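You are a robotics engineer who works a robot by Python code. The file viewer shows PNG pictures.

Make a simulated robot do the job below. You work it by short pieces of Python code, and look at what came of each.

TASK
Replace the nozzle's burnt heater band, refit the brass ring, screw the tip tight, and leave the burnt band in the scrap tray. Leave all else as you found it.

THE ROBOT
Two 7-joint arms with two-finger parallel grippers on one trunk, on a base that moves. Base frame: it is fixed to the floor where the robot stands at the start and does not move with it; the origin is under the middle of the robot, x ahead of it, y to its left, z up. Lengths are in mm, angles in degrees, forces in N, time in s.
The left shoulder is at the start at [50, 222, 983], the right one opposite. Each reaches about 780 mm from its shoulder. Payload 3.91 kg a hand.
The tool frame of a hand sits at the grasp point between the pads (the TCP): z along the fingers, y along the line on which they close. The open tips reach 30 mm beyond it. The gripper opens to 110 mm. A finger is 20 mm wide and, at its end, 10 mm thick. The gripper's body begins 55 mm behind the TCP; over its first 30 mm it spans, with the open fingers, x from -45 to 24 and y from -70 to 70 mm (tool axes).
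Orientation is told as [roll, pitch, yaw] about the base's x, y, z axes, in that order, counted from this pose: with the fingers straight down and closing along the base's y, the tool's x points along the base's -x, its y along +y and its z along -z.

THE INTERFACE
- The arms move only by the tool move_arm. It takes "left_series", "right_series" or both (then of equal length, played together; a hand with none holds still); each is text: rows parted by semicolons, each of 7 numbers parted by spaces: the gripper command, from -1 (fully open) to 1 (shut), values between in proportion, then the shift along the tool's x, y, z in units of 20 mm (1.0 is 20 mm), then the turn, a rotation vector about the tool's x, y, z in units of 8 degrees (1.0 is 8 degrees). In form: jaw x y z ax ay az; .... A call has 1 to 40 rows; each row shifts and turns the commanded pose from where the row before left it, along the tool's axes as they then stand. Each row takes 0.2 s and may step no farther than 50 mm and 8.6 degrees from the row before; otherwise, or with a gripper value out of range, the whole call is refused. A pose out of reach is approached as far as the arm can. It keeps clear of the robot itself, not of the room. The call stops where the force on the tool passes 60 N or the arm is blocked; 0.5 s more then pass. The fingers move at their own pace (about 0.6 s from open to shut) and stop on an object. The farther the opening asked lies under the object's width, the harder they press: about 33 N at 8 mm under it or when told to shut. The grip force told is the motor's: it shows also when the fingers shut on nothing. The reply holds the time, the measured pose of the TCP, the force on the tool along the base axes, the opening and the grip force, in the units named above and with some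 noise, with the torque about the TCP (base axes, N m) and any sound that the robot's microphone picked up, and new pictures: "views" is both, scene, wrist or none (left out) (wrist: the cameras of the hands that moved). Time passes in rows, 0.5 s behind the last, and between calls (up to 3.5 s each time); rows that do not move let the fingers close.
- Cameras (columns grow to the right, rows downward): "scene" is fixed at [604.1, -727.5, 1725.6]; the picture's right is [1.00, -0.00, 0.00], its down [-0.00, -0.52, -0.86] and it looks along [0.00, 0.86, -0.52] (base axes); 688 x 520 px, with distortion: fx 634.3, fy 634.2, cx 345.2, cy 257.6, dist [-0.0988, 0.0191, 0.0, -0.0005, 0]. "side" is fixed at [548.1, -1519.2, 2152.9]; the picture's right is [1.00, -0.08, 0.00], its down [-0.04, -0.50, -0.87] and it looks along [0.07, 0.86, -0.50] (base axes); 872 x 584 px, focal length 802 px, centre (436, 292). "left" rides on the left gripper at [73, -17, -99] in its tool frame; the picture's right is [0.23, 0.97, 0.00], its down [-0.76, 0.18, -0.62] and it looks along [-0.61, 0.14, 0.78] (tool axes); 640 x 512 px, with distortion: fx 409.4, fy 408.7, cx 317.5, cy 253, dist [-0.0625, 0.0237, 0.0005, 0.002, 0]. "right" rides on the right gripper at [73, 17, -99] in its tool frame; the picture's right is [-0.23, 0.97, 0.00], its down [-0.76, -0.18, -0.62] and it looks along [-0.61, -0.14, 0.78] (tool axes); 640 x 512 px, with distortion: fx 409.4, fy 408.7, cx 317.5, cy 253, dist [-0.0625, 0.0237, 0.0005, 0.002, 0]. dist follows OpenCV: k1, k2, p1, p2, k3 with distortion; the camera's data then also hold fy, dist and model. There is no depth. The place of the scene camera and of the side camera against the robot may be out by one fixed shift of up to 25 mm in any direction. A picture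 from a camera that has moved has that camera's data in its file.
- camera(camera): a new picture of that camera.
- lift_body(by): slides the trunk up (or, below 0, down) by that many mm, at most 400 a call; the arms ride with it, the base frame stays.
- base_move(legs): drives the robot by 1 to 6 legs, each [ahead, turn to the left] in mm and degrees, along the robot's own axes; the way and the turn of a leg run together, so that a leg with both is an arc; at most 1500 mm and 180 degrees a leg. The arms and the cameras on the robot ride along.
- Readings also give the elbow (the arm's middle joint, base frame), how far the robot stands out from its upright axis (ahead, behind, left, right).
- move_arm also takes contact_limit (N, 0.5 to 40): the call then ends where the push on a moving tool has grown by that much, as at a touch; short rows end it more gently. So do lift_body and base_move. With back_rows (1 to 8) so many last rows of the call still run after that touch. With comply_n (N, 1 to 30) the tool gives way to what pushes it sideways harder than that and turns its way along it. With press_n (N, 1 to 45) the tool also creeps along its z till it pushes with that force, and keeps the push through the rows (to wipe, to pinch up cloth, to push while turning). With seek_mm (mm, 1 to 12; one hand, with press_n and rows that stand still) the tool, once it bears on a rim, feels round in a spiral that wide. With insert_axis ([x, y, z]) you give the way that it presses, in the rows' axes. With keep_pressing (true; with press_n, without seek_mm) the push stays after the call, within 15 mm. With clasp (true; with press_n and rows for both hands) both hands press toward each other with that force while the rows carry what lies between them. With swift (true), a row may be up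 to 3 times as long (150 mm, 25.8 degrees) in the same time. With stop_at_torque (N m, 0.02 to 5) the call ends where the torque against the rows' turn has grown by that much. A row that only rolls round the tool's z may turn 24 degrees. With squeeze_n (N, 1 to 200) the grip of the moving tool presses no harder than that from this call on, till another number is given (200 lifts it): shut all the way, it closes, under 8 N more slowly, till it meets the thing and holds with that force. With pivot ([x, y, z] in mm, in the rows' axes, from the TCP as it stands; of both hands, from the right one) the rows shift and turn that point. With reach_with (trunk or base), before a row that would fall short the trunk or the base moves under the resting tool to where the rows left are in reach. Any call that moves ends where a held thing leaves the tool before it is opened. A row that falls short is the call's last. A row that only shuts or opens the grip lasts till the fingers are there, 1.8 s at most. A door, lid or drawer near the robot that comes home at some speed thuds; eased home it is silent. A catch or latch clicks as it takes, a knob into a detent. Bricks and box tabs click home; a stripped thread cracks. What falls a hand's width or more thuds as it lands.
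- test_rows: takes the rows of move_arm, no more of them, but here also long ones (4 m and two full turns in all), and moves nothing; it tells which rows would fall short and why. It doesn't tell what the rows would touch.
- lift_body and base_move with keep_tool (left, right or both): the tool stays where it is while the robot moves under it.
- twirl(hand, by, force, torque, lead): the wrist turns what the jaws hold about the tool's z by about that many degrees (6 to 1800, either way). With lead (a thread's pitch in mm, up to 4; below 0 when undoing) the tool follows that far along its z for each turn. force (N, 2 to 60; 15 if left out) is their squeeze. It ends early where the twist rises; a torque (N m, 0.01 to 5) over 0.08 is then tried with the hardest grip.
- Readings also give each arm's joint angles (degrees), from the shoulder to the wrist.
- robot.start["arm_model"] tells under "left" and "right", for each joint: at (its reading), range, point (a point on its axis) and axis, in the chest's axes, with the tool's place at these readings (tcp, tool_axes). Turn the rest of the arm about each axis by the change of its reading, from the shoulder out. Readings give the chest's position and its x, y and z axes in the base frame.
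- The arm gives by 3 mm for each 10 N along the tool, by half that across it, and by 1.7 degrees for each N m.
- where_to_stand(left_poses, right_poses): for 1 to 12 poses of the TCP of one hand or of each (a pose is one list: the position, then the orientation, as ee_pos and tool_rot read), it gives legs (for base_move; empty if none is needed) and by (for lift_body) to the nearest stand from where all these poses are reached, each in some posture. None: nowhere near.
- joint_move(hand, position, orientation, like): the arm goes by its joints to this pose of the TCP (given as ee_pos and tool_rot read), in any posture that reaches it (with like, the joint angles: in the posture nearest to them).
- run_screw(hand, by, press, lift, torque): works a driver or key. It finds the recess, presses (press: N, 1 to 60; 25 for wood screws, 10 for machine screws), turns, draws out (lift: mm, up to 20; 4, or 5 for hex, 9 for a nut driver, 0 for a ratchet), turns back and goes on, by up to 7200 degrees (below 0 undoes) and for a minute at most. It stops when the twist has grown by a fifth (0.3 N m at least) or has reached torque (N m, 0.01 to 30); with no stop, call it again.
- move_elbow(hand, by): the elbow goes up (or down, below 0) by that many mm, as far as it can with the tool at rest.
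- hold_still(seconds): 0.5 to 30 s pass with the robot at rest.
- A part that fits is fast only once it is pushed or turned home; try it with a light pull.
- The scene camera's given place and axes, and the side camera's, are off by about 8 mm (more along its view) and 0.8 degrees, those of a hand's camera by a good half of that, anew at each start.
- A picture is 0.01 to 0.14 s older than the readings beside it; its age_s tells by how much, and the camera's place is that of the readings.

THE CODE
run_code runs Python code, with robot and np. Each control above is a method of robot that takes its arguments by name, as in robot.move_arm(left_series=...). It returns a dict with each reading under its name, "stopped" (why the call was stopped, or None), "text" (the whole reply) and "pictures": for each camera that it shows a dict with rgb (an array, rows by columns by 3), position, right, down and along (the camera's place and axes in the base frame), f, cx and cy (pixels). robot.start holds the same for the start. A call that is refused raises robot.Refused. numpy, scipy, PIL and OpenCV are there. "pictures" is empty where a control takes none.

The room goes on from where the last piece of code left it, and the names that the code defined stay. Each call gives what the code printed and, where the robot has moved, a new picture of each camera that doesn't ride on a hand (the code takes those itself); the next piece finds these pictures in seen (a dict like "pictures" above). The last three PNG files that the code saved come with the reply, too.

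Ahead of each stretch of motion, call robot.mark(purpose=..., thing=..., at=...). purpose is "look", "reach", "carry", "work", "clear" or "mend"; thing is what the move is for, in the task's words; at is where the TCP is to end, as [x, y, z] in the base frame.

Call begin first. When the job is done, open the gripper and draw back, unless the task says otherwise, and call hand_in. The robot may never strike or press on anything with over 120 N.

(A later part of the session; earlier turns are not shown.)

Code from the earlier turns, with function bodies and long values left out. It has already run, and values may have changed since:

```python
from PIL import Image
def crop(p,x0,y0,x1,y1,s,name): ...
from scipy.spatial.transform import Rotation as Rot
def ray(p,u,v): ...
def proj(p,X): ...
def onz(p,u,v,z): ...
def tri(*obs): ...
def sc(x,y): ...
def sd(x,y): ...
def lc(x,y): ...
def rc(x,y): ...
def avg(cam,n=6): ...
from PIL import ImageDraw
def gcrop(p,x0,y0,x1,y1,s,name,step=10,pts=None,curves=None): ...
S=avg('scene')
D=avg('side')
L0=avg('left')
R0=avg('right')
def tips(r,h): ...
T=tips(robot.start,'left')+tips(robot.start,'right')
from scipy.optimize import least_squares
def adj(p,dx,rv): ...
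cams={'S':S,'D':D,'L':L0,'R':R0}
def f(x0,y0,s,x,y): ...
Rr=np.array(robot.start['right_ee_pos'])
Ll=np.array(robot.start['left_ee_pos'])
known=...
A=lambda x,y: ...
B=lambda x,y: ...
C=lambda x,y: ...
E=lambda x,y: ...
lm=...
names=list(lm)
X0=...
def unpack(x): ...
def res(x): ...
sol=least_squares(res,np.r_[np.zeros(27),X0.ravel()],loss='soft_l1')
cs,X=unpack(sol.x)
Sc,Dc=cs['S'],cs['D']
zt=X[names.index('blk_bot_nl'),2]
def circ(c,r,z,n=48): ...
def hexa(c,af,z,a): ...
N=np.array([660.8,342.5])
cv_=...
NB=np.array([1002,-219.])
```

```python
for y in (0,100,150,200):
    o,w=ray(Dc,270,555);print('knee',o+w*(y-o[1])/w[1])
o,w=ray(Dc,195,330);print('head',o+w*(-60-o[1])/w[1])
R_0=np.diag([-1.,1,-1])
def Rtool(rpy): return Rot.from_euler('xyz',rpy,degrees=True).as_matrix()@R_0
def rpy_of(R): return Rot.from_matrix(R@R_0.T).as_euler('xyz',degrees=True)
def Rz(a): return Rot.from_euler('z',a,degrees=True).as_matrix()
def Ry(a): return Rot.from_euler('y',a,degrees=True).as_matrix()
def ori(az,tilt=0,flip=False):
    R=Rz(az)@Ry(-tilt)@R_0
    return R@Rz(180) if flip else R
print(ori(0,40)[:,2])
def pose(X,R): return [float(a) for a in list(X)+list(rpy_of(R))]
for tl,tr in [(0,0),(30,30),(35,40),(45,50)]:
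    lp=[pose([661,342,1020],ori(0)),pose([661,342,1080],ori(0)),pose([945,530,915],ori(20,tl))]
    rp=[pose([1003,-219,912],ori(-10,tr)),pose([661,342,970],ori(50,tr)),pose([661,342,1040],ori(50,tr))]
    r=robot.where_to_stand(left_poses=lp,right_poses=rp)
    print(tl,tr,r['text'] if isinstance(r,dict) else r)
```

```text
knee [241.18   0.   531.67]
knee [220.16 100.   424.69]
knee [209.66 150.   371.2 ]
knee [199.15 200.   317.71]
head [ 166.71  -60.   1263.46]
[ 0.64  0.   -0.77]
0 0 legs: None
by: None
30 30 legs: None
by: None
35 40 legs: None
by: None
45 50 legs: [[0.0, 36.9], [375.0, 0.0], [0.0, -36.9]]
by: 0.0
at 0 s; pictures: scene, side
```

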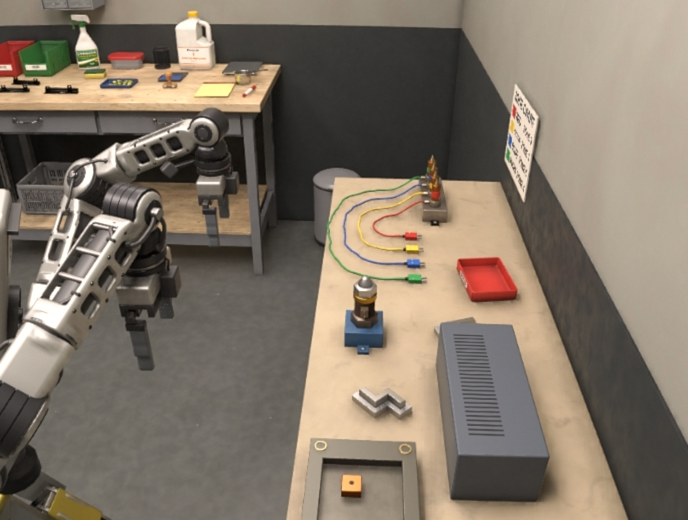

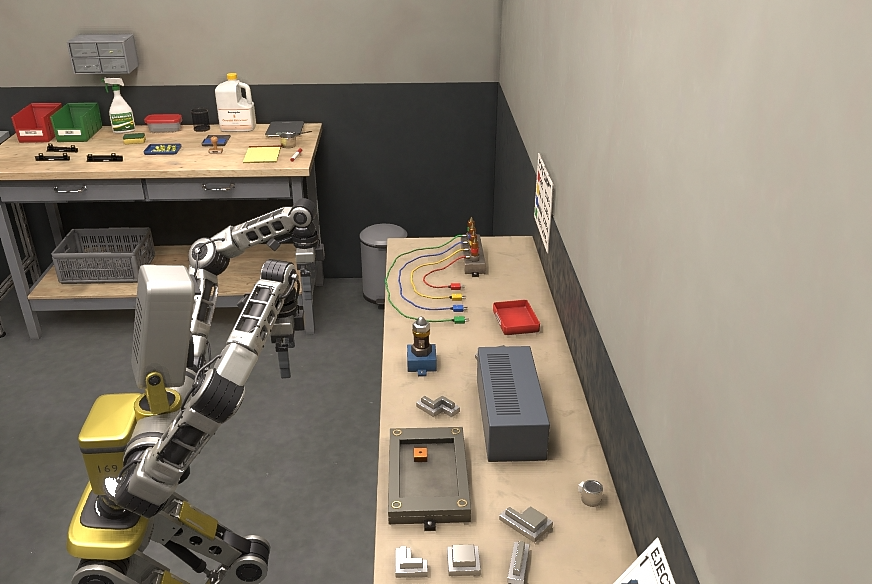

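```python
AM=robot.start['arm_model']
def fk(h,q,chest=np.zeros(3),hd=0):
    m=AM[h];R=np.eye(3);t=np.zeros(3);pts=[];axs=[]
    for i in range(7):
        a=np.array(m['axis'][i],float);a/=np.linalg.norm(a);p=np.array(m['point'][i],float)
        pts.append(R@p+t);axs.append(R@a)
        Ri=Rot.from_rotvec(a*np.radians(q[i]-m['at'][i])).as_matrix()
        t=R@(p-Ri@p)+t;R=R@Ri
    H=Rz(hd)
    return H@(R@np.array(m['tcp'])+t)+chest,H@R@np.array(m['tool_axes']).T,np.array(pts)@H.T+chest,np.array(axs)@H.T
def ik(h,X,R,q0,chest,hd=0,it=80,marg=3):
    rg=np.array(AM[h]['range']);q=np.array(q0,float);lo=rg[:,0]+marg;hi=rg[:,1]-marg
    for k in range(it):
        x,r,p,a=fk(h,q,chest,hd)
        e=np.r_[np.array(X)-x,200*Rot.from_matrix(R@r.T).as_rotvec()]
        if np.linalg.norm(e)<.3:break
        J=np.vstack([np.cross(a,x-p).T,200*a.T])
        free=np.ones(7)
        for _ in range(3):
            Jf=J*free
            dq=np.degrees(Jf.T@np.linalg.solve(Jf@Jf.T+100*np.eye(6),e))
            bad=((q<=lo+1e-6)&(dq<0))|((q>=hi-1e-6)&(dq>0))
            if not bad.any():break
            free[bad]=0
        dq*=min(1,20/max(1e-9,abs(dq).max()));q=np.clip(q+dq,lo,hi)
    return q,np.linalg.norm(e),p[3]
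for h in AM:
    x,r,p,a=fk(h,[0,0,0,0,0,0,0]);print(h,p,x,np.linalg.norm(p[5]-p[1]))
    print([ (e,round(float(np.linalg.norm(fk(h,[0,0,0,e,0,0,0])[2][5]-p[1])))) for e in (2,10,20,30,40,60,90,144)])
qL=np.array(AM['left']['at']);qR=np.array(AM['right']['at'])
rng=np.random.default_rng(0)
def sols(h,X,R,chest,hd=0,n=14):
    rg=np.array(AM[h]['range']);out=[]
    for i in range(n):
        q,e,el=ik(h,X,R,rng.uniform(rg[:,0],rg[:,1]) if i else AM[h]['at'],chest,hd)
        if e<1: out.append((q.round(),el.round()))
    return out
ch=np.array([265,110,1130.])
for nm,h,X,R in [('tip','left',[661,342,1010],ori(0)),('tray','left',[945,520,915],ori(20,35)),('new','right',[1003,-219,912],ori(-10,45)),('newflip','right',[1003,-219,912],ori(-10,45,True)),('noz','right',[661,342,970],ori(45,45))]:
    s=sols(h,X,R,ch);print(nm,len(s))
    for a in s[:5]:print('   ',*a)
```

```text
left [[  50.    157.8     0.  ]
 [  50.    222.2     0.  ]
 [  49.99  222.17  -89.31]
 [  70.03  222.13 -297.65]
 [  50.07  222.18 -389.79]
 [  50.1   222.2  -585.6 ]
 [  50.11  222.21 -640.6 ]] [  50.12  222.23 -775.6 ] 585.6043590192278
[(2, 586), (10, 587), (20, 584), (30, 576), (40, 564), (60, 527), (90, 442), (144, 219)]
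right [[  50.   -157.8     0.  ]
 [  50.   -222.2     0.  ]
 [  50.02 -222.22  -89.25]
 [  69.95 -222.2  -297.65]
 [  50.01 -222.25 -389.86]
 [  49.93 -222.33 -585.61]
 [  49.92 -222.34 -640.61]] [  49.89 -222.37 -775.61] 585.6139180707855
[(2, 586), (10, 587), (20, 584), (30, 576), (40, 564), (60, 527), (90, 442), (144, 219)]
tip 6
    [-33. 141.  30. 114. 125. -63.  44.] [ 460.  510. 1320.]
    [  76.   53.  -59.  114.  -90.  112. -121.] [ 504.  560. 1093.]
    [  78.   54.  -61.  114.  -89.  110. -121.] [ 503.  562. 1099.]
    [-31. 144.  27. 114. 128. -60.  41.] [ 458.  500. 1331.]
    [-33. 142.  30. 114. 126. -62.  43.] [ 459.  508. 1323.]
tray 7
    [ 99.  -2. 131.  48.  68.  35. 155.] [ 611.  339. 1166.]
    [ 98.  -3. 127.  48.  73.  37. 154.] [ 612.  334. 1160.]
    [ 99.  -2. 131.  48.  68.  35. 155.] [ 611.  339. 1166.]
    [ 59.  19.  -4.  48.   8. -73.  10.] [ 568.  427. 1003.]
    [ 101.   33. -137.   48.  105.  -38.   37.] [ 570.  483. 1165.]
new 4
    [  88.   25. -112.   37.   83.  -35.   35.] [ 591. -223. 1114.]
    [ 68.  -4.  41.  37. -30. -52. -13.] [ 596. -107. 1031.]
    [ 96.  -2. 144.  37.  59.  23. 155.] [ 613. -112. 1146.]
    [ 94.  -5. 134.  37.  72.  26. 151.] [ 613. -102. 1137.]
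newflip 10
    [  90.   25. -118.   37.   88.  -33. -145.] [ 593. -221. 1120.]
    [ 66.  -1.  32.  37. 157.  53. -10.] [ 594. -117. 1024.]
    [  77.   26.  -76.   37. -124.   44.   29.] [ 585. -226. 1073.]
    [ 67.  -2.  35.  37. 155.  53. -11.] [ 595. -113. 1026.]
    [  78.   26.  -79.   37.   58.  -43. -150.] [ 585. -227. 1076.]
noz 5
    [ 118.  -19. -117.   91.   64.  -39.   89.] [ 563.   -1. 1253.]
    [ 47. -20. -61.  91.  14. -87.  30.] [523.   6. 951.]
    [  98.  -12. -101.   91. -127.   57. -106.] [ 600.  -33. 1166.]
    [ 120.  -19. -119.   91.   65.  -37.   91.] [ 558.    3. 1259.]
    [ 47. -20. -61.  91.  14. -87.  30.] [523.   6. 952.]
at 0 s; pictures: none, as the robot has not moved
```

```python
def legs_end(legs):
    x=y=h=0
    for d,t in legs:
        t=np.radians(t)
        if abs(t)<1e-6: x+=d*np.cos(h);y+=d*np.sin(h)
        else: x+=d/t*(np.sin(h+t)-np.sin(h));y-=d/t*(np.cos(h+t)-np.cos(h))
        h+=t
    return round(x),round(y),round(np.degrees(h))
def wts(lp=None,rp=None):
    kw={}
    if lp:kw['left_poses']=lp
    if rp:kw['right_poses']=rp
    r=robot.where_to_stand(**kw)
    return (legs_end(r['legs']) if r['legs'] is not None else None),r['by']
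for t in (0,15,30,45):
    print('new',t,wts(rp=[pose([1003,-219,912],ori(-5,t))]),'tray',wts(lp=[pose([945,530,915],ori(10,t))]))
for t in (35,40,45,50):
    print('both',t,wts(lp=[pose([661,342,1020],ori(0)),pose([940,510,915],ori(20,t))],rp=[pose([1003,-219,912],ori(-10,t)),pose([661,342,970],ori(45,t))]))
for x in (900,950,1000,1050): print(x,wts(rp=[pose([x,-167,1000],ori(0,0))],lp=[pose([x,277,1000],ori(0,0))]))
```

```text
new 0 ((300, -150, 60), 100.0) tray ((450, 375, 0), 0.0)
new 15 ((375, -225, 30), 0.0) tray ((450, 375, 0), 0.0)
new 30 ((300, -150, 30), 100.0) tray ((300, 225, -15), 0.0)
new 45 ((375, -225, 15), 0.0) tray ((300, 225, 0), 0.0)
both 35 ((300, 225, 15), 100.0)
both 40 ((300, 225, 15), 100.0)
both 45 ((300, 225, 15), 100.0)
both 50 ((300, 225, 0), 0.0)
900 ((375, -225, 0), 200.0)
950 (None, None)
1000 (None, None)
1050 (None, None)
at 0 s; pictures: scene, side
```

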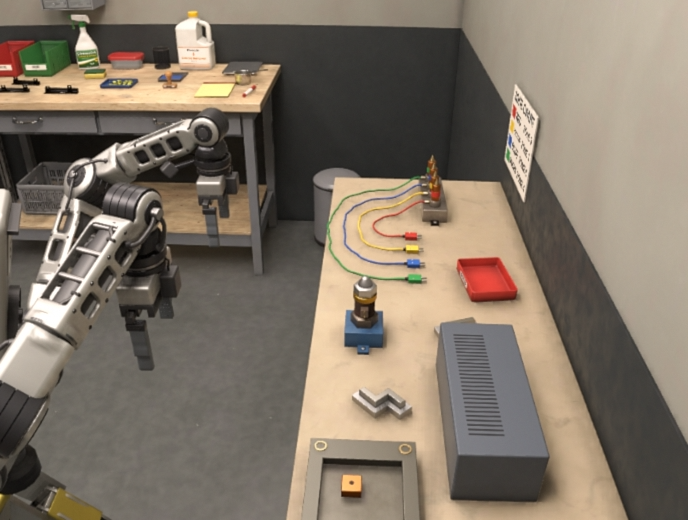

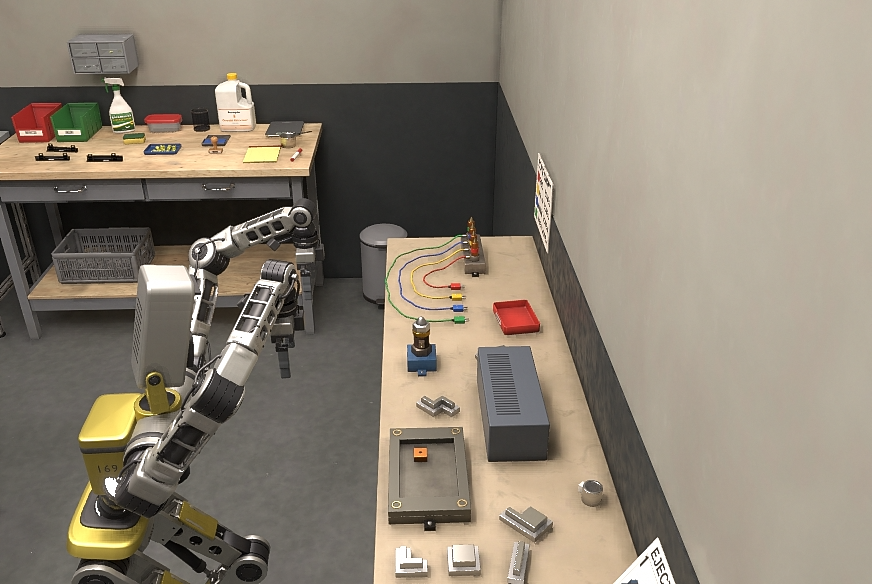

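```python
from scipy.spatial.transform import Slerp
def track(h,q,poses,ch,hd,verbose=True):
    x,r,_,_=fk(h,q,ch,hd)
    for nm,X,R in poses:
        X=np.array(X,float);rv=Rot.from_matrix(R@r.T).as_rotvec();n=12;worst=0;zmin=1e9
        for i in range(1,n+1):
            q,e,el=ik(h,x+(X-x)*i/n,Rot.from_rotvec(rv*i/n).as_matrix()@r,q,ch,hd);worst=max(worst,e);zmin=min(zmin,el[2])
        x,r=X,R
        if verbose: print(f'{nm:8s}',q.round(),'err',round(e,1),round(worst,1),'elbow',el.round(),round(zmin))
    return q
for (bx,by,hd,cz) in [(340,270,20,1150),(340,270,20,1220),(345,280,12,1170)]:
    ch=np.array([bx,by,cz],float);print('== stand',bx,by,hd,cz,'leg',round(np.hypot(bx-590,by-55)))
    low=lambda h,q:(('start',fk(h,q,np.array([bx,by,983.]),hd)[0],ori(hd)))
    track('left',qL,[low('left',qL),('above',[661,342,1090],ori(0)),('tip',[661,342,1020],ori(0)),('park',[620,600,1100],ori(0))],ch,hd)
    for fl in (False,True):
        pre=[('mid',[640,150,1120],ori(-45))] if fl else []
        track('right',qR,[low('right',qR)]+pre+[('ring',[661,342,1012],ori(70,0,fl)),('down',[680,210,910],ori(70,0,fl)),('burnt',[661,342,970],ori(75,30,fl)),('up',[661,342,1060],ori(75,30,fl)),('tray',[935,510,915],ori(42,30,fl)),('over',[850,150,1100],ori(10,30,fl)),('new',[997,-216,912],ori(-25,30,fl)),('noz',[661,342,1050],ori(75,30,fl))],ch,hd)
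```

```text
== stand 340 270 20 1150 leg 330
start    [ -9. 118.  22. 102. 120. -94.  21.] err 0.0 0.0 elbow [ 261.  753. 1292.] 1292
above    [-63. 144.  87. 123. 114. -70.  67.] err 100.7 100.7 elbow [ 469.  722. 1264.] 1264
tip      [-63. 144.  76. 128. 108. -60.  68.] err 104.7 104.7 elbow [ 470.  723. 1260.] 1260
park     [-59. 126.  80. 113. 113. -97.  40.] err 0.0 88.3 elbow [ 389.  767. 1247.] 1247
start    [133.  14. -99.  96. 131. -89.  78.] err 0.0 0.2 elbow [ 686.  103. 1346.] 1346
ring     [ 115.   24. -104.  118.  109.  -76.   40.] err 0.0 0.0 elbow [ 739.   71. 1264.] 1264
down     [ 108.   49. -122.  136.   85.  -69.   34.] err 0.0 0.0 elbow [ 724.  -55. 1205.] 1205
burnt    [ 106.   40. -110.  139.   67.  -54.   52.] err 0.0 0.0 elbow [ 742.   -8. 1209.] 1206
up       [118.  42. -99. 136.  91. -59.  43.] err 0.2 0.2 elbow [ 722.  -23. 1257.] 1214
tray     [  90.    1. -107.   49.   85.  -50.   33.] err 0.1 0.1 elbow [ 738.  195. 1142.] 1142
over     [ 131.   67. -112.  122.   84.  -81.   64.] err 0.0 0.1 elbow [ 655. -135. 1232.] 1164
new      [ 108.   78. -131.   63.   86.  -46.   37.] err 0.1 0.1 elbow [ 635. -165. 1162.] 1155
noz      [ 127.   40. -110.  137.   91.  -50.   44.] err 0.1 4.7 elbow [ 709.  -19. 1288.] 1127
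start    [133.  14. -99.  96. 131. -89.  78.] err 0.0 0.2 elbow [ 686.  103. 1346.] 1346
mid      [ 155.   62. -117.  138.  132.  -92.  134.] err 0.0 0.0 elbow [ 619. -137. 1285.] 1285
ring     [ 152.    0. -144.  117.  161.  -42.  169.] err 32.1 32.1 elbow [ 604.  141. 1405.] 1299
down     [ 125.   44. -144.  121.  119.  -53.  169.] err 76.4 76.4 elbow [ 711.  -41. 1264.] 1264
burnt    [ 143.   15. -144.  128.  148.  -14.  169.] err 54.1 75.4 elbow [ 663.   84. 1372.] 1271
up       [ 164.   13. -144.  133.  161.  -16.  169.] err 17.8 59.6 elbow [ 571.   61. 1428.] 1421
tray     [  85.  -20. -144.    5.  147.  -56.  169.] err 46.5 51.1 elbow [ 681.  278. 1111.] 1111
over     [ 108.  -20. -144.    5.  112. -112.  169.] err 302.4 302.4 elbow [ 676.  276. 1219.] 1122
new      [  86.  -20. -144.    5.   93. -112.  169.] err 623.1 623.1 elbow [ 676.  276. 1083.] 1083
noz      [ 102.  -20. -144.    5.  161. -112.  146.] err 251.5 576.6 elbow [ 681.  278. 1191.] 1083
== stand 340 270 20 1220 leg 330
start    [-12. 113.  17. 109. 112. -87.  24.] err 0.0 0.0 elbow [ 259.  767. 1334.] 1334
above    [-63. 144.  76. 128. 108. -60.  68.] err 104.7 104.7 elbow [ 470.  723. 1330.] 1330
tip      [-63. 144.  65. 131. 100. -50.  69.] err 118.5 118.5 elbow [ 470.  725. 1326.] 1326
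park     [-58. 126.  66. 119. 108. -84.  40.] err 0.0 101.1 elbow [ 387.  768. 1315.] 1315
start    [ 126.   15. -102.  104.  124.  -81.   83.] err 0.0 0.0 elbow [ 707.  107. 1389.] 1389
ring     [ 109.   21. -112.  119.   99.  -69.   43.] err 0.0 0.0 elbow [ 749.   87. 1305.] 1305
down     [ 102.   43. -132.  131.   73.  -59.   39.] err 0.0 0.0 elbow [ 740.  -27. 1253.] 1253
burnt    [  97.   37. -118.  136.   49.  -51.   59.] err 0.0 0.0 elbow [ 752.    8. 1240.] 1240
up       [ 112.   40. -110.  139.   73.  -52.   51.] err 0.2 0.2 elbow [ 736.   -9. 1303.] 1245
tray     [  82.   -3. -110.   41.   84.  -44.   31.] err 0.3 0.3 elbow [ 726.  209. 1170.] 1170
over     [ 125.   68. -120.  126.   74.  -73.   70.] err 0.0 0.3 elbow [ 659. -137. 1286.] 1196
new      [  96.   71. -135.   57.   96.  -33.   37.] err 0.0 0.1 elbow [ 661. -145. 1217.] 1217
noz      [ 118.   36. -119.  139.   70.  -45.   56.] err 0.1 6.5 elbow [ 730.    2. 1329.] 1201
start    [ 126.   15. -102.  104.  124.  -81.   83.] err 0.0 0.0 elbow [ 707.  107. 1389.] 1389
mid      [ 155.   58. -135.  141.  123.  -79.  131.] err 16.8 16.8 elbow [ 625. -123. 1369.] 1365
ring     [ 143.   -5. -144.  115.  161.  -36.  169.] err 49.9 49.9 elbow [ 629.  181. 1446.] 1405
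down     [ 111.   43. -144.  116.  112.  -45.  169.] err 79.6 81.5 elbow [ 733.  -31. 1284.] 1284
burnt    [ 121.   25. -144.  121.  128.  -13.  169.] err 70.6 79.3 elbow [ 732.   55. 1348.] 1289
up       [ 161.   -5. -144.  137.  161.   -0.  169.] err 50.8 69.5 elbow [ 556.  149. 1494.] 1356
tray     [  77.  -20. -144.    5.  145.  -47.  169.] err 41.9 53.3 elbow [ 674.  275. 1144.] 1144
over     [  99.  -20. -144.    5.  112. -112.  169.] err 312.3 312.3 elbow [ 683.  278. 1248.] 1154
new      [  78.  -20. -144.    5.   92. -112.  169.] err 631.4 631.4 elbow [ 666.  272. 1119.] 1119
noz      [  91.  -20. -144.    5.  161. -110.  143.] err 252.8 584.5 elbow [ 684.  279. 1210.] 1118
== stand 345 280 12 1170 leg 333
start    [ -9. 116.  20. 104. 118. -92.  22.] err 0.0 0.0 elbow [ 333.  774. 1303.] 1303
above    [-63. 144.  85. 124. 113. -73.  75.] err 73.1 73.1 elbow [ 536.  710. 1283.] 1283
tip      [-63. 144.  73. 129. 106. -62.  76.] err 79.5 79.5 elbow [ 537.  711. 1279.] 1279
park     [-54. 114.  75. 124. 112. -97.  45.] err 0.0 62.5 elbow [ 407.  790. 1247.] 1247
start    [131.  14. -99.  99. 129. -87.  80.] err 0.0 0.1 elbow [ 671.   66. 1358.] 1358
ring     [ 112.   16. -104.  115.  106.  -74.   36.] err 0.0 0.0 elbow [ 720.   69. 1274.] 1274
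down     [ 105.   39. -122.  130.   84.  -65.   30.] err 0.0 0.0 elbow [ 707.  -50. 1222.] 1222
burnt    [ 102.   32. -110.  134.   65.  -51.   48.] err 0.0 0.3 elbow [ 722.  -13. 1217.] 1217
up       [ 114.   35. -100.  133.   88.  -55.   40.] err 0.2 0.2 elbow [ 703.  -27. 1269.] 1222
tray     [  84.  -13. -105.   33.   88.  -49.   21.] err 0.0 0.1 elbow [ 700.  217. 1137.] 1137
over     [ 125.   57. -113.  118.   83.  -73.   64.] err 0.0 0.2 elbow [ 637. -129. 1267.] 1162
new      [  96.   63. -124.   54.   93.  -42.   33.] err 0.2 0.2 elbow [ 640. -148. 1174.] 1174
noz      [ 119.   33. -107.  133.   87.  -49.   41.] err 0.1 0.2 elbow [ 696.  -22. 1290.] 1184
start    [131.  14. -99.  99. 129. -87.  80.] err 0.0 0.1 elbow [ 671.   66. 1358.] 1358
mid      [ 148.   55. -117.  136.  128.  -85.  128.] err 0.0 0.0 elbow [ 592. -134. 1322.] 1322
ring     [ 149.   -7. -141.  114.  161.  -38.  169.] err 22.0 22.0 elbow [ 592.  155. 1414.] 1333
down     [ 122.   29. -144.  117.  123.  -46.  169.] err 63.2 63.2 elbow [ 697.  -10. 1297.] 1297
burnt    [ 149.   -8. -144.  132.  161.    5.  169.] err 28.9 62.0 elbow [ 588.  159. 1414.] 1304
up       [ 158.    8. -142.  133.  157.   -9.  169.] err 0.1 25.5 elbow [ 568.   70. 1439.] 1417
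tray     [  82.  -20. -144.    5.  156.  -53.  169.] err 59.3 59.3 elbow [ 682.  240. 1117.] 1117
over     [ 107.  -20. -144.    5.  120. -112.  169.] err 257.4 257.4 elbow [ 680.  239. 1233.] 1127
new      [  86.  -20. -144.    5.   95. -112.  169.] err 560.8 560.8 elbow [ 679.  239. 1104.] 1104
noz      [  98.  -20. -144.    5.  161. -112.  137.] err 246.6 516.1 elbow [ 686.  241. 1192.] 1103
at 0 s; pictures: none, as the robot has not moved
```

```python
def legs_path(legs,n=20):
    x=y=h=0;out=[]
    for d,t in legs:
        for i in range(n):
            hh=h+np.radians(t)/n/2;x+=d/n*np.cos(hh);y+=d/n*np.sin(hh);h+=np.radians(t)/n;out.append((x,y,h))
    return np.array(out)
d1=130
s=least_squares(lambda v:legs_path([[d1,v[0]],[v[1],17-v[0]]])[-1,:2]-[335,290],[60,350]).x
legs=[[d1,round(float(s[0]),1)],[round(float(s[1]),1),round(17-float(s[0]),1)]]
pth=legs_path(legs);print(legs,pth[-1],np.hypot(pth[:,0]-590,pth[:,1]-55).min())
def show(r):
    for k in r:
        if k not in('text','pictures'): print(k,':',r[k])
robot.mark(purpose='reach',thing='nozzle tip',at=[661,342,1020])
r=robot.lift_body(by=195,keep_tool='both');print(r['text'])
```

```text
[[130, 69.4], [333.3, -52.4]] [335.09 289.89   0.3 ] 346.63004576552044
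clock: 3.4
left_ee_pos: [365.5, 396.3, 1133.3]
left_tool_rot: [0.0, 0.0, 0.0]
left_contact_force: [0.0, -0.2, -0.3]
left_moment: [0.03, 0.01, 0.03]
left_opening: 109.8
left_gripper_force: 0.0
left_joint angles: [-9.8, 115.6, 19.7, 105.1, 116.6, -91.3, 22.1]
left_elbow: [92.7, 488.0, 1306.3]
right_ee_pos: [340.4, 3.4, 1164.0]
right_tool_rot: [0.0, 0.0, -0.1]
right_contact_force: [0.6, -0.8, -0.7]
right_moment: [0.0, 0.03, 0.01]
right_opening: 110.3
right_gripper_force: 0.0
right_joint angles: [129.0, 14.7, -98.8, 99.7, 127.5, -86.3, 80.8]
right_elbow: [279.0, -281.0, 1360.0]
trunk travel left (down, up): [-420.0, 62.0]
robot x, y, heading: [0.9, -0.7, 0.2]
stands out: [410.0, 293.0, 558.0, 332.0]
chest position: [0.3, 1.5, 1178.2]
chest axes: [[1.0, 0.0, 0.0001], [0.0, 1.0, 0.0], [-0.0001, 0.0, 1.0]]
at 3 s; pictures: scene, side
```

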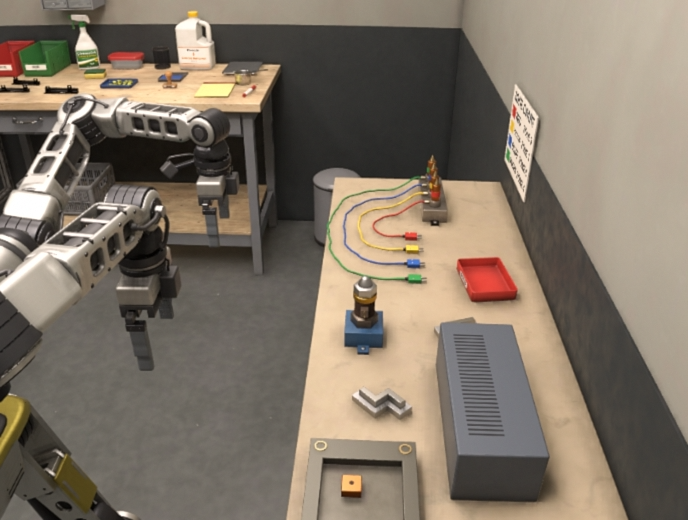

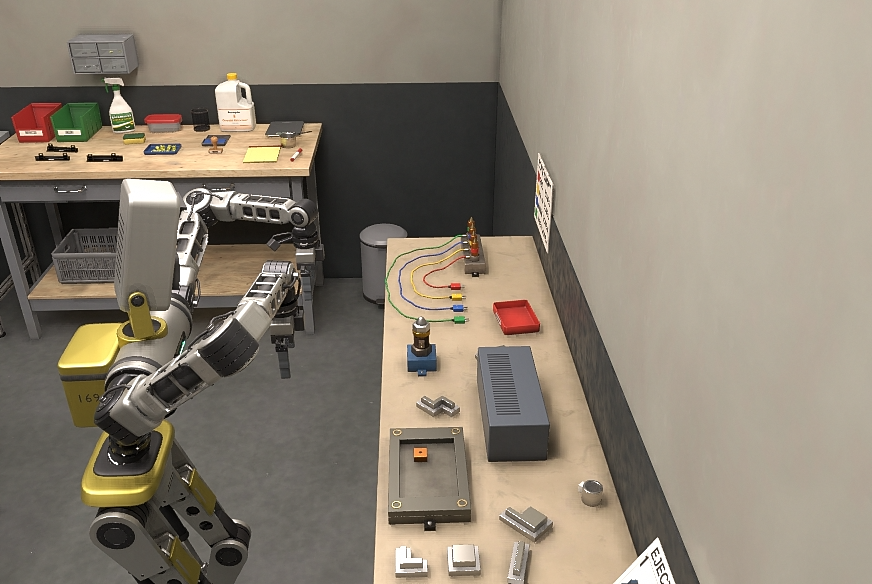

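```python
r=robot.base_move(legs=legs);print(r['text'])
R1=avg('right');L1=avg('left')
crop(R1,0,0,640,512,1.8,'right.png');crop(L1,0,0,640,512,1.8,'left.png')
```

```text
clock: 9.4
left_ee_pos: [558.3, 781.9, 1133.7]
left_tool_rot: [0.0, 0.0, 17.7]
left_contact_force: [-0.5, -0.1, -0.8]
left_moment: [-0.02, -0.02, -0.01]
left_opening: 109.8
left_gripper_force: 0.1
left_joint angles: [-9.9, 115.8, 19.7, 105.0, 116.7, -91.4, 22.0]
left_elbow: [269.7, 782.4, 1308.6]
right_ee_pos: [653.7, 399.3, 1164.2]
right_tool_rot: [0.0, 0.0, 17.7]
right_contact_force: [0.0, 0.3, 0.6]
right_moment: [0.0, -0.02, 0.0]
right_opening: 110.3
right_gripper_force: 0.1
right_joint angles: [129.0, 14.7, -98.7, 99.7, 127.5, -86.4, 80.7]
right_elbow: [684.5, 112.7, 1361.3]
trunk travel left (down, up): [-420.0, 63.0]
robot x, y, heading: [330.5, 291.8, 17.5]
stands out: [410.0, 293.0, 557.0, 333.0]
chest position: [330.8, 294.6, 1178.3]
chest axes: [[0.9528, 0.3037, 0.0005], [-0.3037, 0.9528, 0.0001], [-0.0004, -0.0002, 1.0]]
at 9 s; pictures: scene, side, right.png, left.png
```

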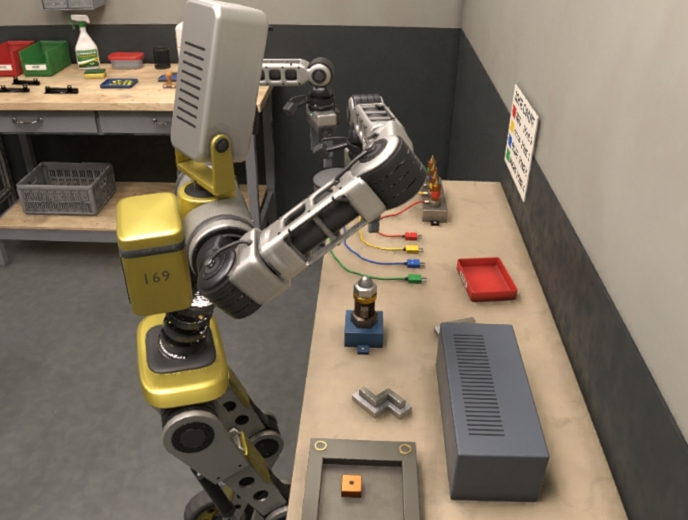

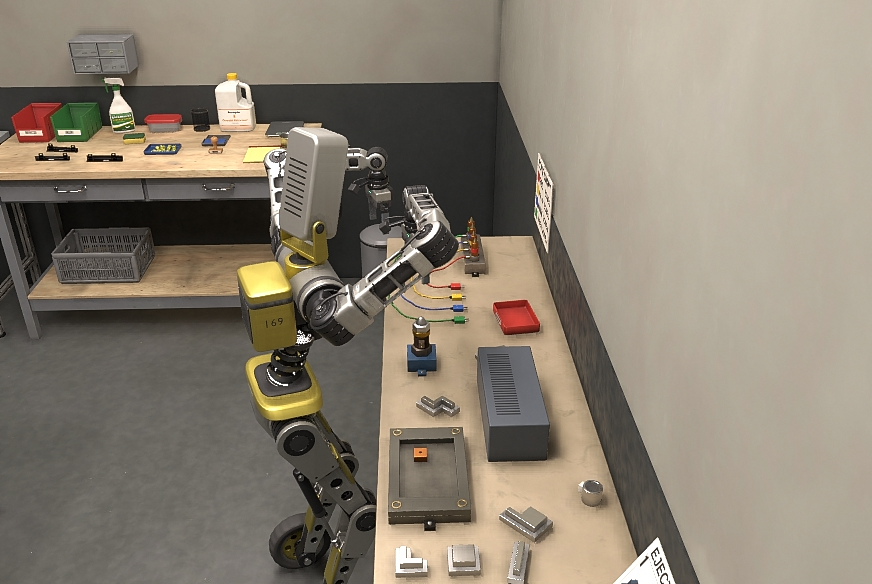

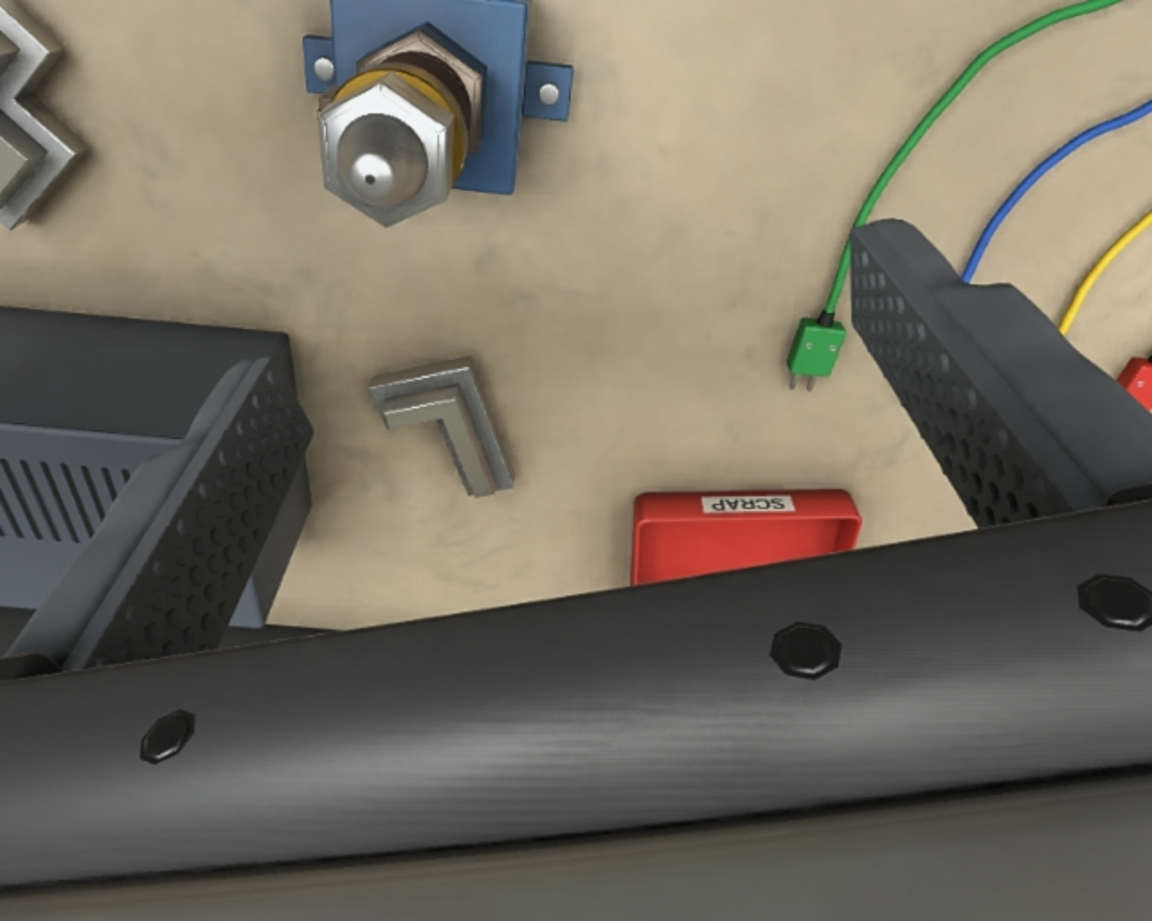

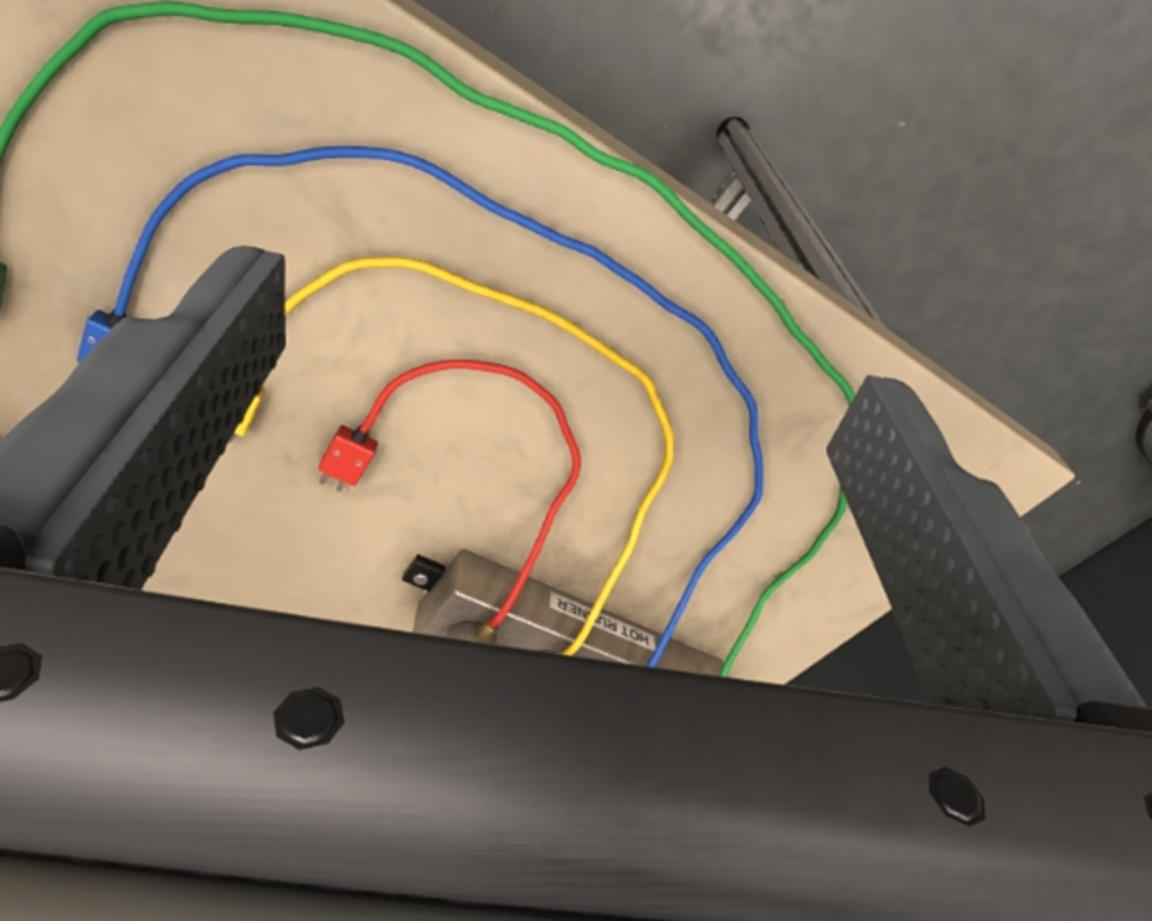

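```python
st=r
def T_of(r,h): return np.array(r[h+'_ee_pos'],float),Rtool(r[h+'_tool_rot'])
def toolpts(r,h,pts):
    X,R=T_of(r,h);return np.array(pts,float)@R.T+X
fp=[[a,b,30] for a in(10,-10) for b in(55,-55)]
gcrop(R1,160,0,330,140,7,'a.png',10)
gcrop(R1,120,100,540,260,3.5,'b.png',20,pts=proj(R1,toolpts(st,'right',fp)))
gcrop(L1,110,110,530,280,3.5,'c.png',20,pts=proj(L1,toolpts(st,'left',fp)))
print(proj(R1,toolpts(st,'right',fp)),proj(L1,toolpts(st,'left',fp)))
for h,p in (('right',R1),('left',L1)):
    X,R=T_of(st,h);print(R.T@(p['position']-X),R.T@p['along'],R.T@p['right'])
```

```text
[[474.42 132.39]
 [165.21 198.42]
 [474.51 184.8 ]
 [187.76 240.92]] [[469.8  200.09]
 [163.57 135.86]
 [447.35 242.32]
 [163.28 187.45]]
[ 71.88  16.85 -98.3 ] [-0.61 -0.14  0.78] [-0.23  0.97  0.  ]
[ 72.9  -17.25 -99.1 ] [-0.61  0.14  0.78] [ 0.23  0.97 -0.  ]
at 9 s; pictures: a.png, b.png, c.png
```

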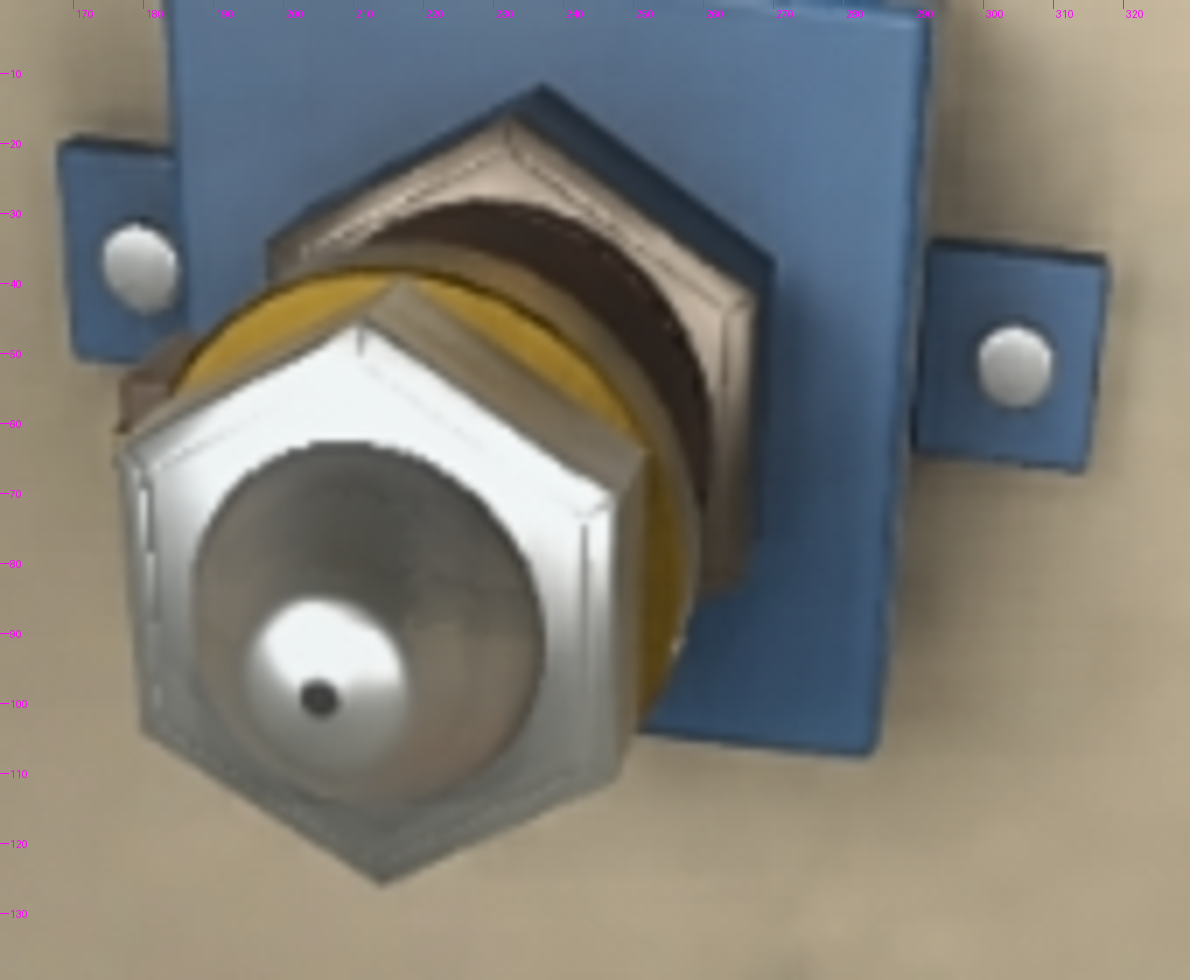

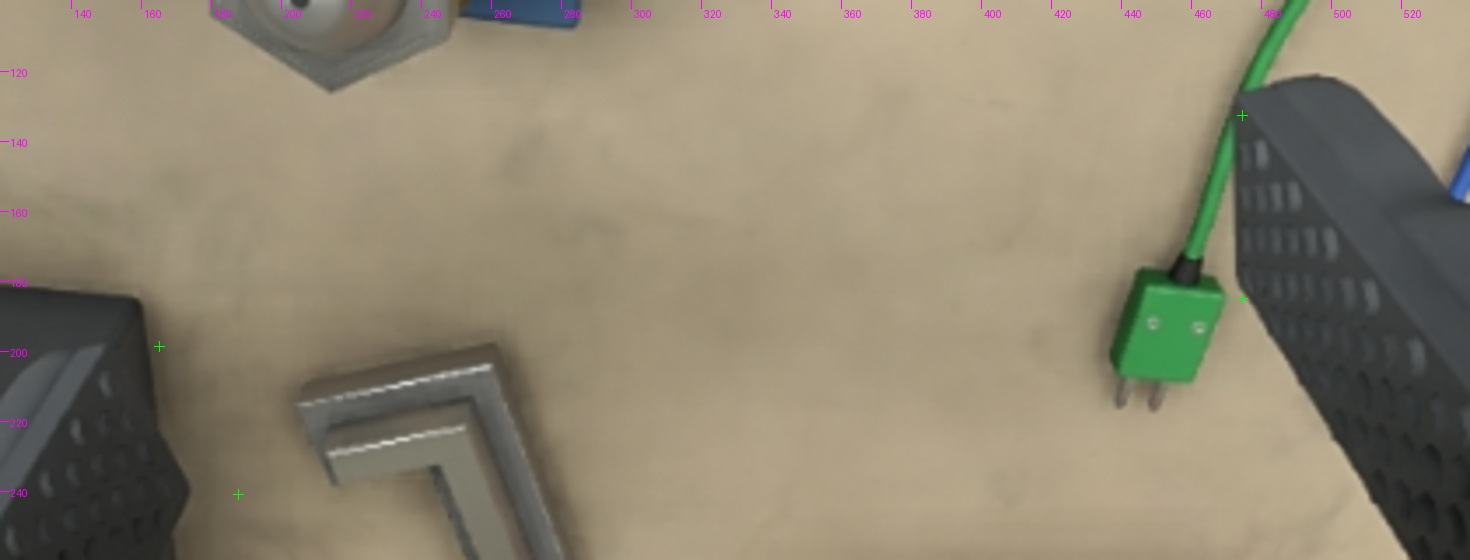

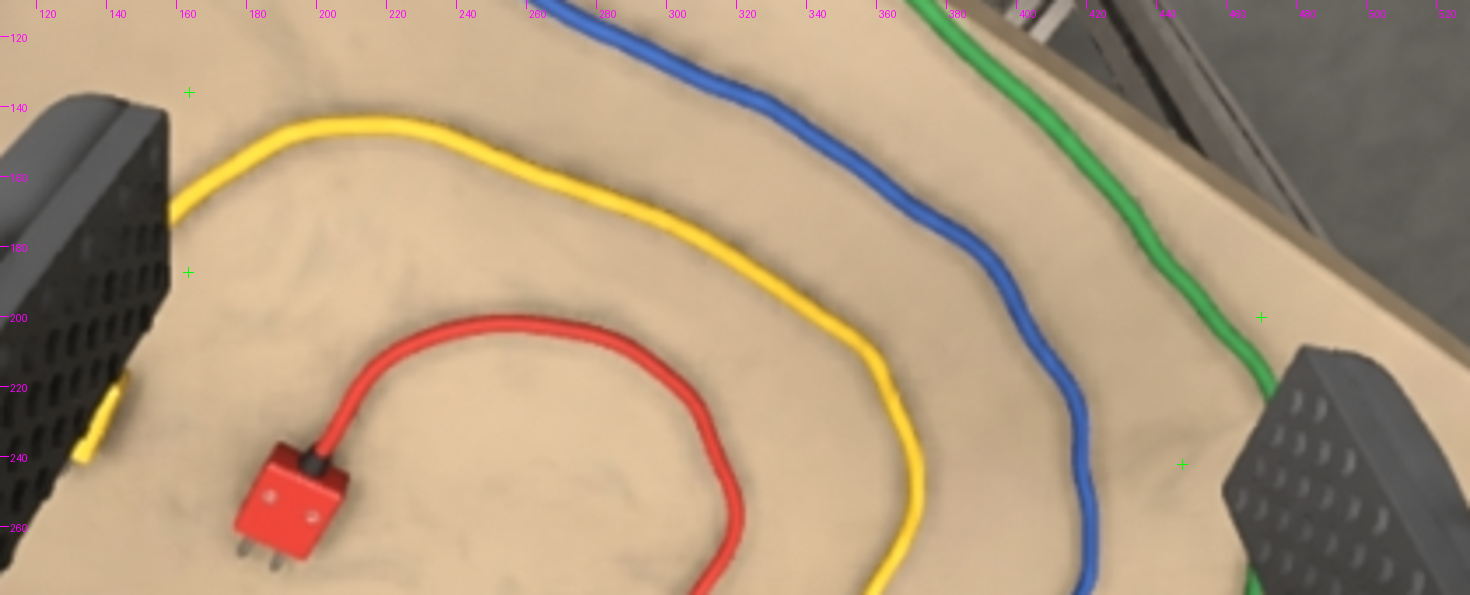

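```python
def camfix(p,c):
    # c: 3 shifts (right, down, along) and 3 turns in the camera's own axes
    M=np.array([p['right'],p['down'],p['along']],float).T
    return adj(p,M@c[:3],M@c[3:])
G=lambda x,y:f(160,0,7,x,y)
par0=dict(nx=661,ny=342,zt=879,zb=917,by=-2.3,bw=40,zh=936,haf=50,ha=28,z0=992,z1=1010,taf=40,ta=40,ztop=1035,tabr=52,tabz=888,fo=55,fz=30)
def blk(m,sx,sy,z): return np.r_[(Rz(m['by'])@[sx*m['bw'],sy*m['bw'],0])[:2]+[m['nx'],m['ny']],z]
def tab(m,s): return np.r_[(Rz(m['by'])@[0,s*m['tabr'],0])[:2]+[m['nx'],m['ny']],m['tabz']]
def hc(m,af,a,k,z):
    t=np.radians(a+30+60*k);r=af/np.sqrt(3);return np.array([m['nx']+r*np.cos(t),m['ny']+r*np.sin(t),z])
OBS=[]
def ob(c,p,uv,fn,sg=.6): OBS.append((c,p,np.array(uv,float),fn,sg))
for c,p in (('S',S),('D',D),('L',L0)):
    ob(c,p,lm['tabscrew'][c],lambda m:tab(m,-1))
    ob(c,p,lm['blk_top_nl'][c],lambda m:blk(m,-1,-1,m['zb']))
    ob(c,p,lm['blk_bot_nl'][c],lambda m:blk(m,-1,-1,m['zt']))
    ob(c,p,lm['blk_top_fl'][c],lambda m:blk(m,-1,1,m['zb']))
    ob(c,p,lm['blk_top_fr'][c],lambda m:blk(m,1,1,m['zb']))
    if c!='L':
        ob(c,p,lm['blk_top_nr'][c],lambda m:blk(m,1,-1,m['zb']))
        ob(c,p,lm['tip'][c],lambda m:np.array([m['nx'],m['ny']+1.5,m['ztop']]),1.)
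ob('L',L0,C(788,448),lambda m:tab(m,1))
for k,uv in ((2,C(470,408)),(1,C(612,497)),(3,C(302,440))): ob('L',L0,uv,lambda m,k=k:hc(m,m['haf'],m['ha'],k,m['zb']))
ob('L',L0,C(443,503),lambda m:hc(m,m['haf'],m['ha'],2,m['zh']))
ob('R',R1,G(141,267),lambda m:tab(m,-1));ob('R',R1,G(1015,367),lambda m:tab(m,1))
ob('R',R1,G(927,14),lambda m:blk(m,-1,1,m['zb']),1);ob('R',R1,G(878,759),lambda m:blk(m,1,1,m['zb']))
for k,uv in ((2,G(543,84)),(1,G(775,260)),(3,G(266,243))): ob('R',R1,uv,lambda m,k=k:hc(m,m['haf'],m['ha'],k,m['zb']))
ob('R',R1,G(510,115),lambda m:hc(m,m['haf'],m['ha'],2,m['zh']));ob('R',R1,G(752,295),lambda m:hc(m,m['haf'],m['ha'],1,m['zh']))
for k,uv in ((2,G(360,326)),(1,G(612,492)),(0,G(618,775)),(5,G(385,886)),(4,G(140,730)),(3,G(122,460))): ob('R',R1,uv,lambda m,k=k:hc(m,m['taf'],m['ta'],k,m['z1']))
for k,uv in ((2,G(402,281)),(1,G(647,452))): ob('R',R1,uv,lambda m,k=k:hc(m,m['taf'],m['ta'],k,m['z0']))
ob('R',R1,G(319,698),lambda m:np.array([m['nx'],m['ny'],m['ztop']]))
ob('S',S,A(240,262),lambda m:hc(m,m['taf'],m['ta'],3,m['z1']));ob('S',S,A(240,320),lambda m:hc(m,m['taf'],m['ta'],3,m['z0']));ob('S',S,A(358,328),lambda m:hc(m,m['taf'],m['ta'],4,m['z0']))
ob('D',D,B(247,277),lambda m:hc(m,m['taf'],m['ta'],3,m['z1']));ob('D',D,B(247,322),lambda m:hc(m,m['taf'],m['ta'],3,m['z0']))
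for c,uv,Y in known: ob(c,cams[c],uv,lambda m,Y=Y:Y,1.2)
def camtool(p,h):
    M=np.array([p['right'],p['down'],p['along']],float).T
    return M
FT={'R':[((1,1),f(120,100,3.5,1238,92)),((-1,1),f(120,100,3.5,1237,275)),((1,-1),f(120,100,3.5,108,343)),((-1,-1),f(120,100,3.5,190,488))],
    'L':[((1,-1),f(110,110,3.5,168,110)),((-1,-1),f(110,110,3.5,170,288)),((1,1),f(110,110,3.5,1303,346)),((-1,1),f(110,110,3.5,1221,490))]}
def nomcam(h):
    s=1 if h=='R' else -1
    al=np.array([-.607,-.142*s,.782]);rt=np.array([-.2275*s,.9738,0]);al/=np.linalg.norm(al);rt-=al*(al@rt);rt/=np.linalg.norm(rt)
    q={k:R1[k] for k in('f','fy','cx','cy','dist')};q.update(position=np.array([72.7,17.*s,-98.6]),right=rt,along=al,down=np.cross(al,rt));return q
NC={h:nomcam(h) for h in 'LR'}
for h in 'LR':
    for (a,b),uv in FT[h]: ob(h,NC[h],uv,lambda m,a=a,b=b:np.array([10*a,m['fo']*b,m['fz']]),1.)
def fit(verbose=True):
    global M_,CF
    keys=list(par0)
    def un(x): return dict(zip(keys,x[24:])),{c:x[6*i:6*i+6] for i,c in enumerate('SDLR')}
    def rs(x):
        m,cf=un(x);r=[]
        for c in 'SDLR': r+=list(cf[c][:3]/(14 if c in 'SD' else 2.7))+list(cf[c][3:]/(.5 if c in 'SD' else .3))
        r+=[(m['fo']-55)/3,(m['fz']-30)/2]+[(m[k]-par0[k])/50 for k in keys]
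        cache={}
        for c,p,uv,fn,sg in OBS:
            if id(p) not in cache: cache[id(p)]=camfix(p,cf[c])
            r+=list((proj(cache[id(p)],fn(m))[0]-uv)/sg)
        return np.array(r)
    s=least_squares(rs,np.r_[np.zeros(24),[par0[k] for k in keys]],loss='soft_l1')
    M_,CF=un(s.x);sd_=np.sqrt(np.diag(np.linalg.inv(s.jac.T@s.jac)))
    if verbose:
        print('cost',round(s.cost,1),'n',len(s.fun));print({k:(round(float(M_[k]),1),round(float(e),1)) for k,e in zip(keys,sd_[24:])});print(CF)
    return s
s=fit()
def rows_path(X0,R0_,way,jaw,step=40,rot=8.0):
    # way: list of (X,R[,jaw]); straight pieces
    rows=[];X=np.array(X0,float);R=R0_
    for w in way:
        X1=np.array(w[0],float);R1_=w[1];j=w[2] if len(w)>2 else jaw
        rv=Rot.from_matrix(R.T@R1_).as_rotvec()
        n=max(1,int(np.ceil(np.linalg.norm(X1-X)/step)),int(np.ceil(np.degrees(np.linalg.norm(rv))/rot)))
        d=(X1-X)/n
        for i in range(n):
            rows.append([j,*(R.T@d/20),*(np.degrees(rv)/n/8)]);R=R@Rot.from_rotvec(rv/n).as_matrix()
        X=X1
    return rows
def txt(rows): return '; '.join(' '.join(f'{v:.4f}' for v in r) for r in rows)
XL,RL=T_of(st,'left');XR,RR=T_of(st,'right')
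a=rows_path(XL,RL,[([661,342,1090],ori(10)),([661,342,1020],ori(10))],-1)
b=rows_path(XR,RR,[([680,110,1130],ori(40))],-1);b+=[[-1,0,0,0,0,0,0]]*(len(a)-len(b))
print(robot.test_rows(left_series=txt(a),right_series=txt(b))['text'])
```

```text
cost 41.4 n 180
{'nx': (658.8, 1.0), 'ny': (340.1, 0.6), 'zt': (881.9, 2.1), 'zb': (919.9, 1.8), 'by': (-2.3, 0.3), 'bw': (39.6, 0.3), 'zh': (940.3, 1.9), 'haf': (49.9, 0.5), 'ha': (28.2, 0.5), 'z0': (995.9, 1.7), 'z1': (1011.6, 1.6), 'taf': (41.2, 0.4), 'ta': (28.4, 0.5), 'ztop': (1033.1, 1.7), 'tabr': (52.4, 0.4), 'tabz': (889.8, 2.0), 'fo': (58.1, 0.6), 'fz': (31.2, 1.7)}
{'S': array([12.71,  2.38,  1.96, -0.24,  0.06, -0.38]), 'D': array([ 9.21,  0.75, 10.84,  0.64, -0.31, -0.05]), 'L': array([-0.36, -2.95,  0.73,  0.12, -0.42,  0.02]), 'R': array([3.01, 1.25, 0.75, 0.  , 0.  , 0.27])}
left hand would fall short: row 9, 10, 11, 12, 14 (row 9: joint 1, 2 at its end (1 is at the shoulder); short by 25.0 mm and 0.0 degrees; no clear posture reaches the last pose from here; it does with the base -100.0 mm ahead and 0.0 to the left; it does with the tool turned by [-25.0, 17.0, 0.0] degrees about the base axes; with reach_with the robot looks for a place from which the rows are in reach)
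at 9 s; pictures: scene, side
```

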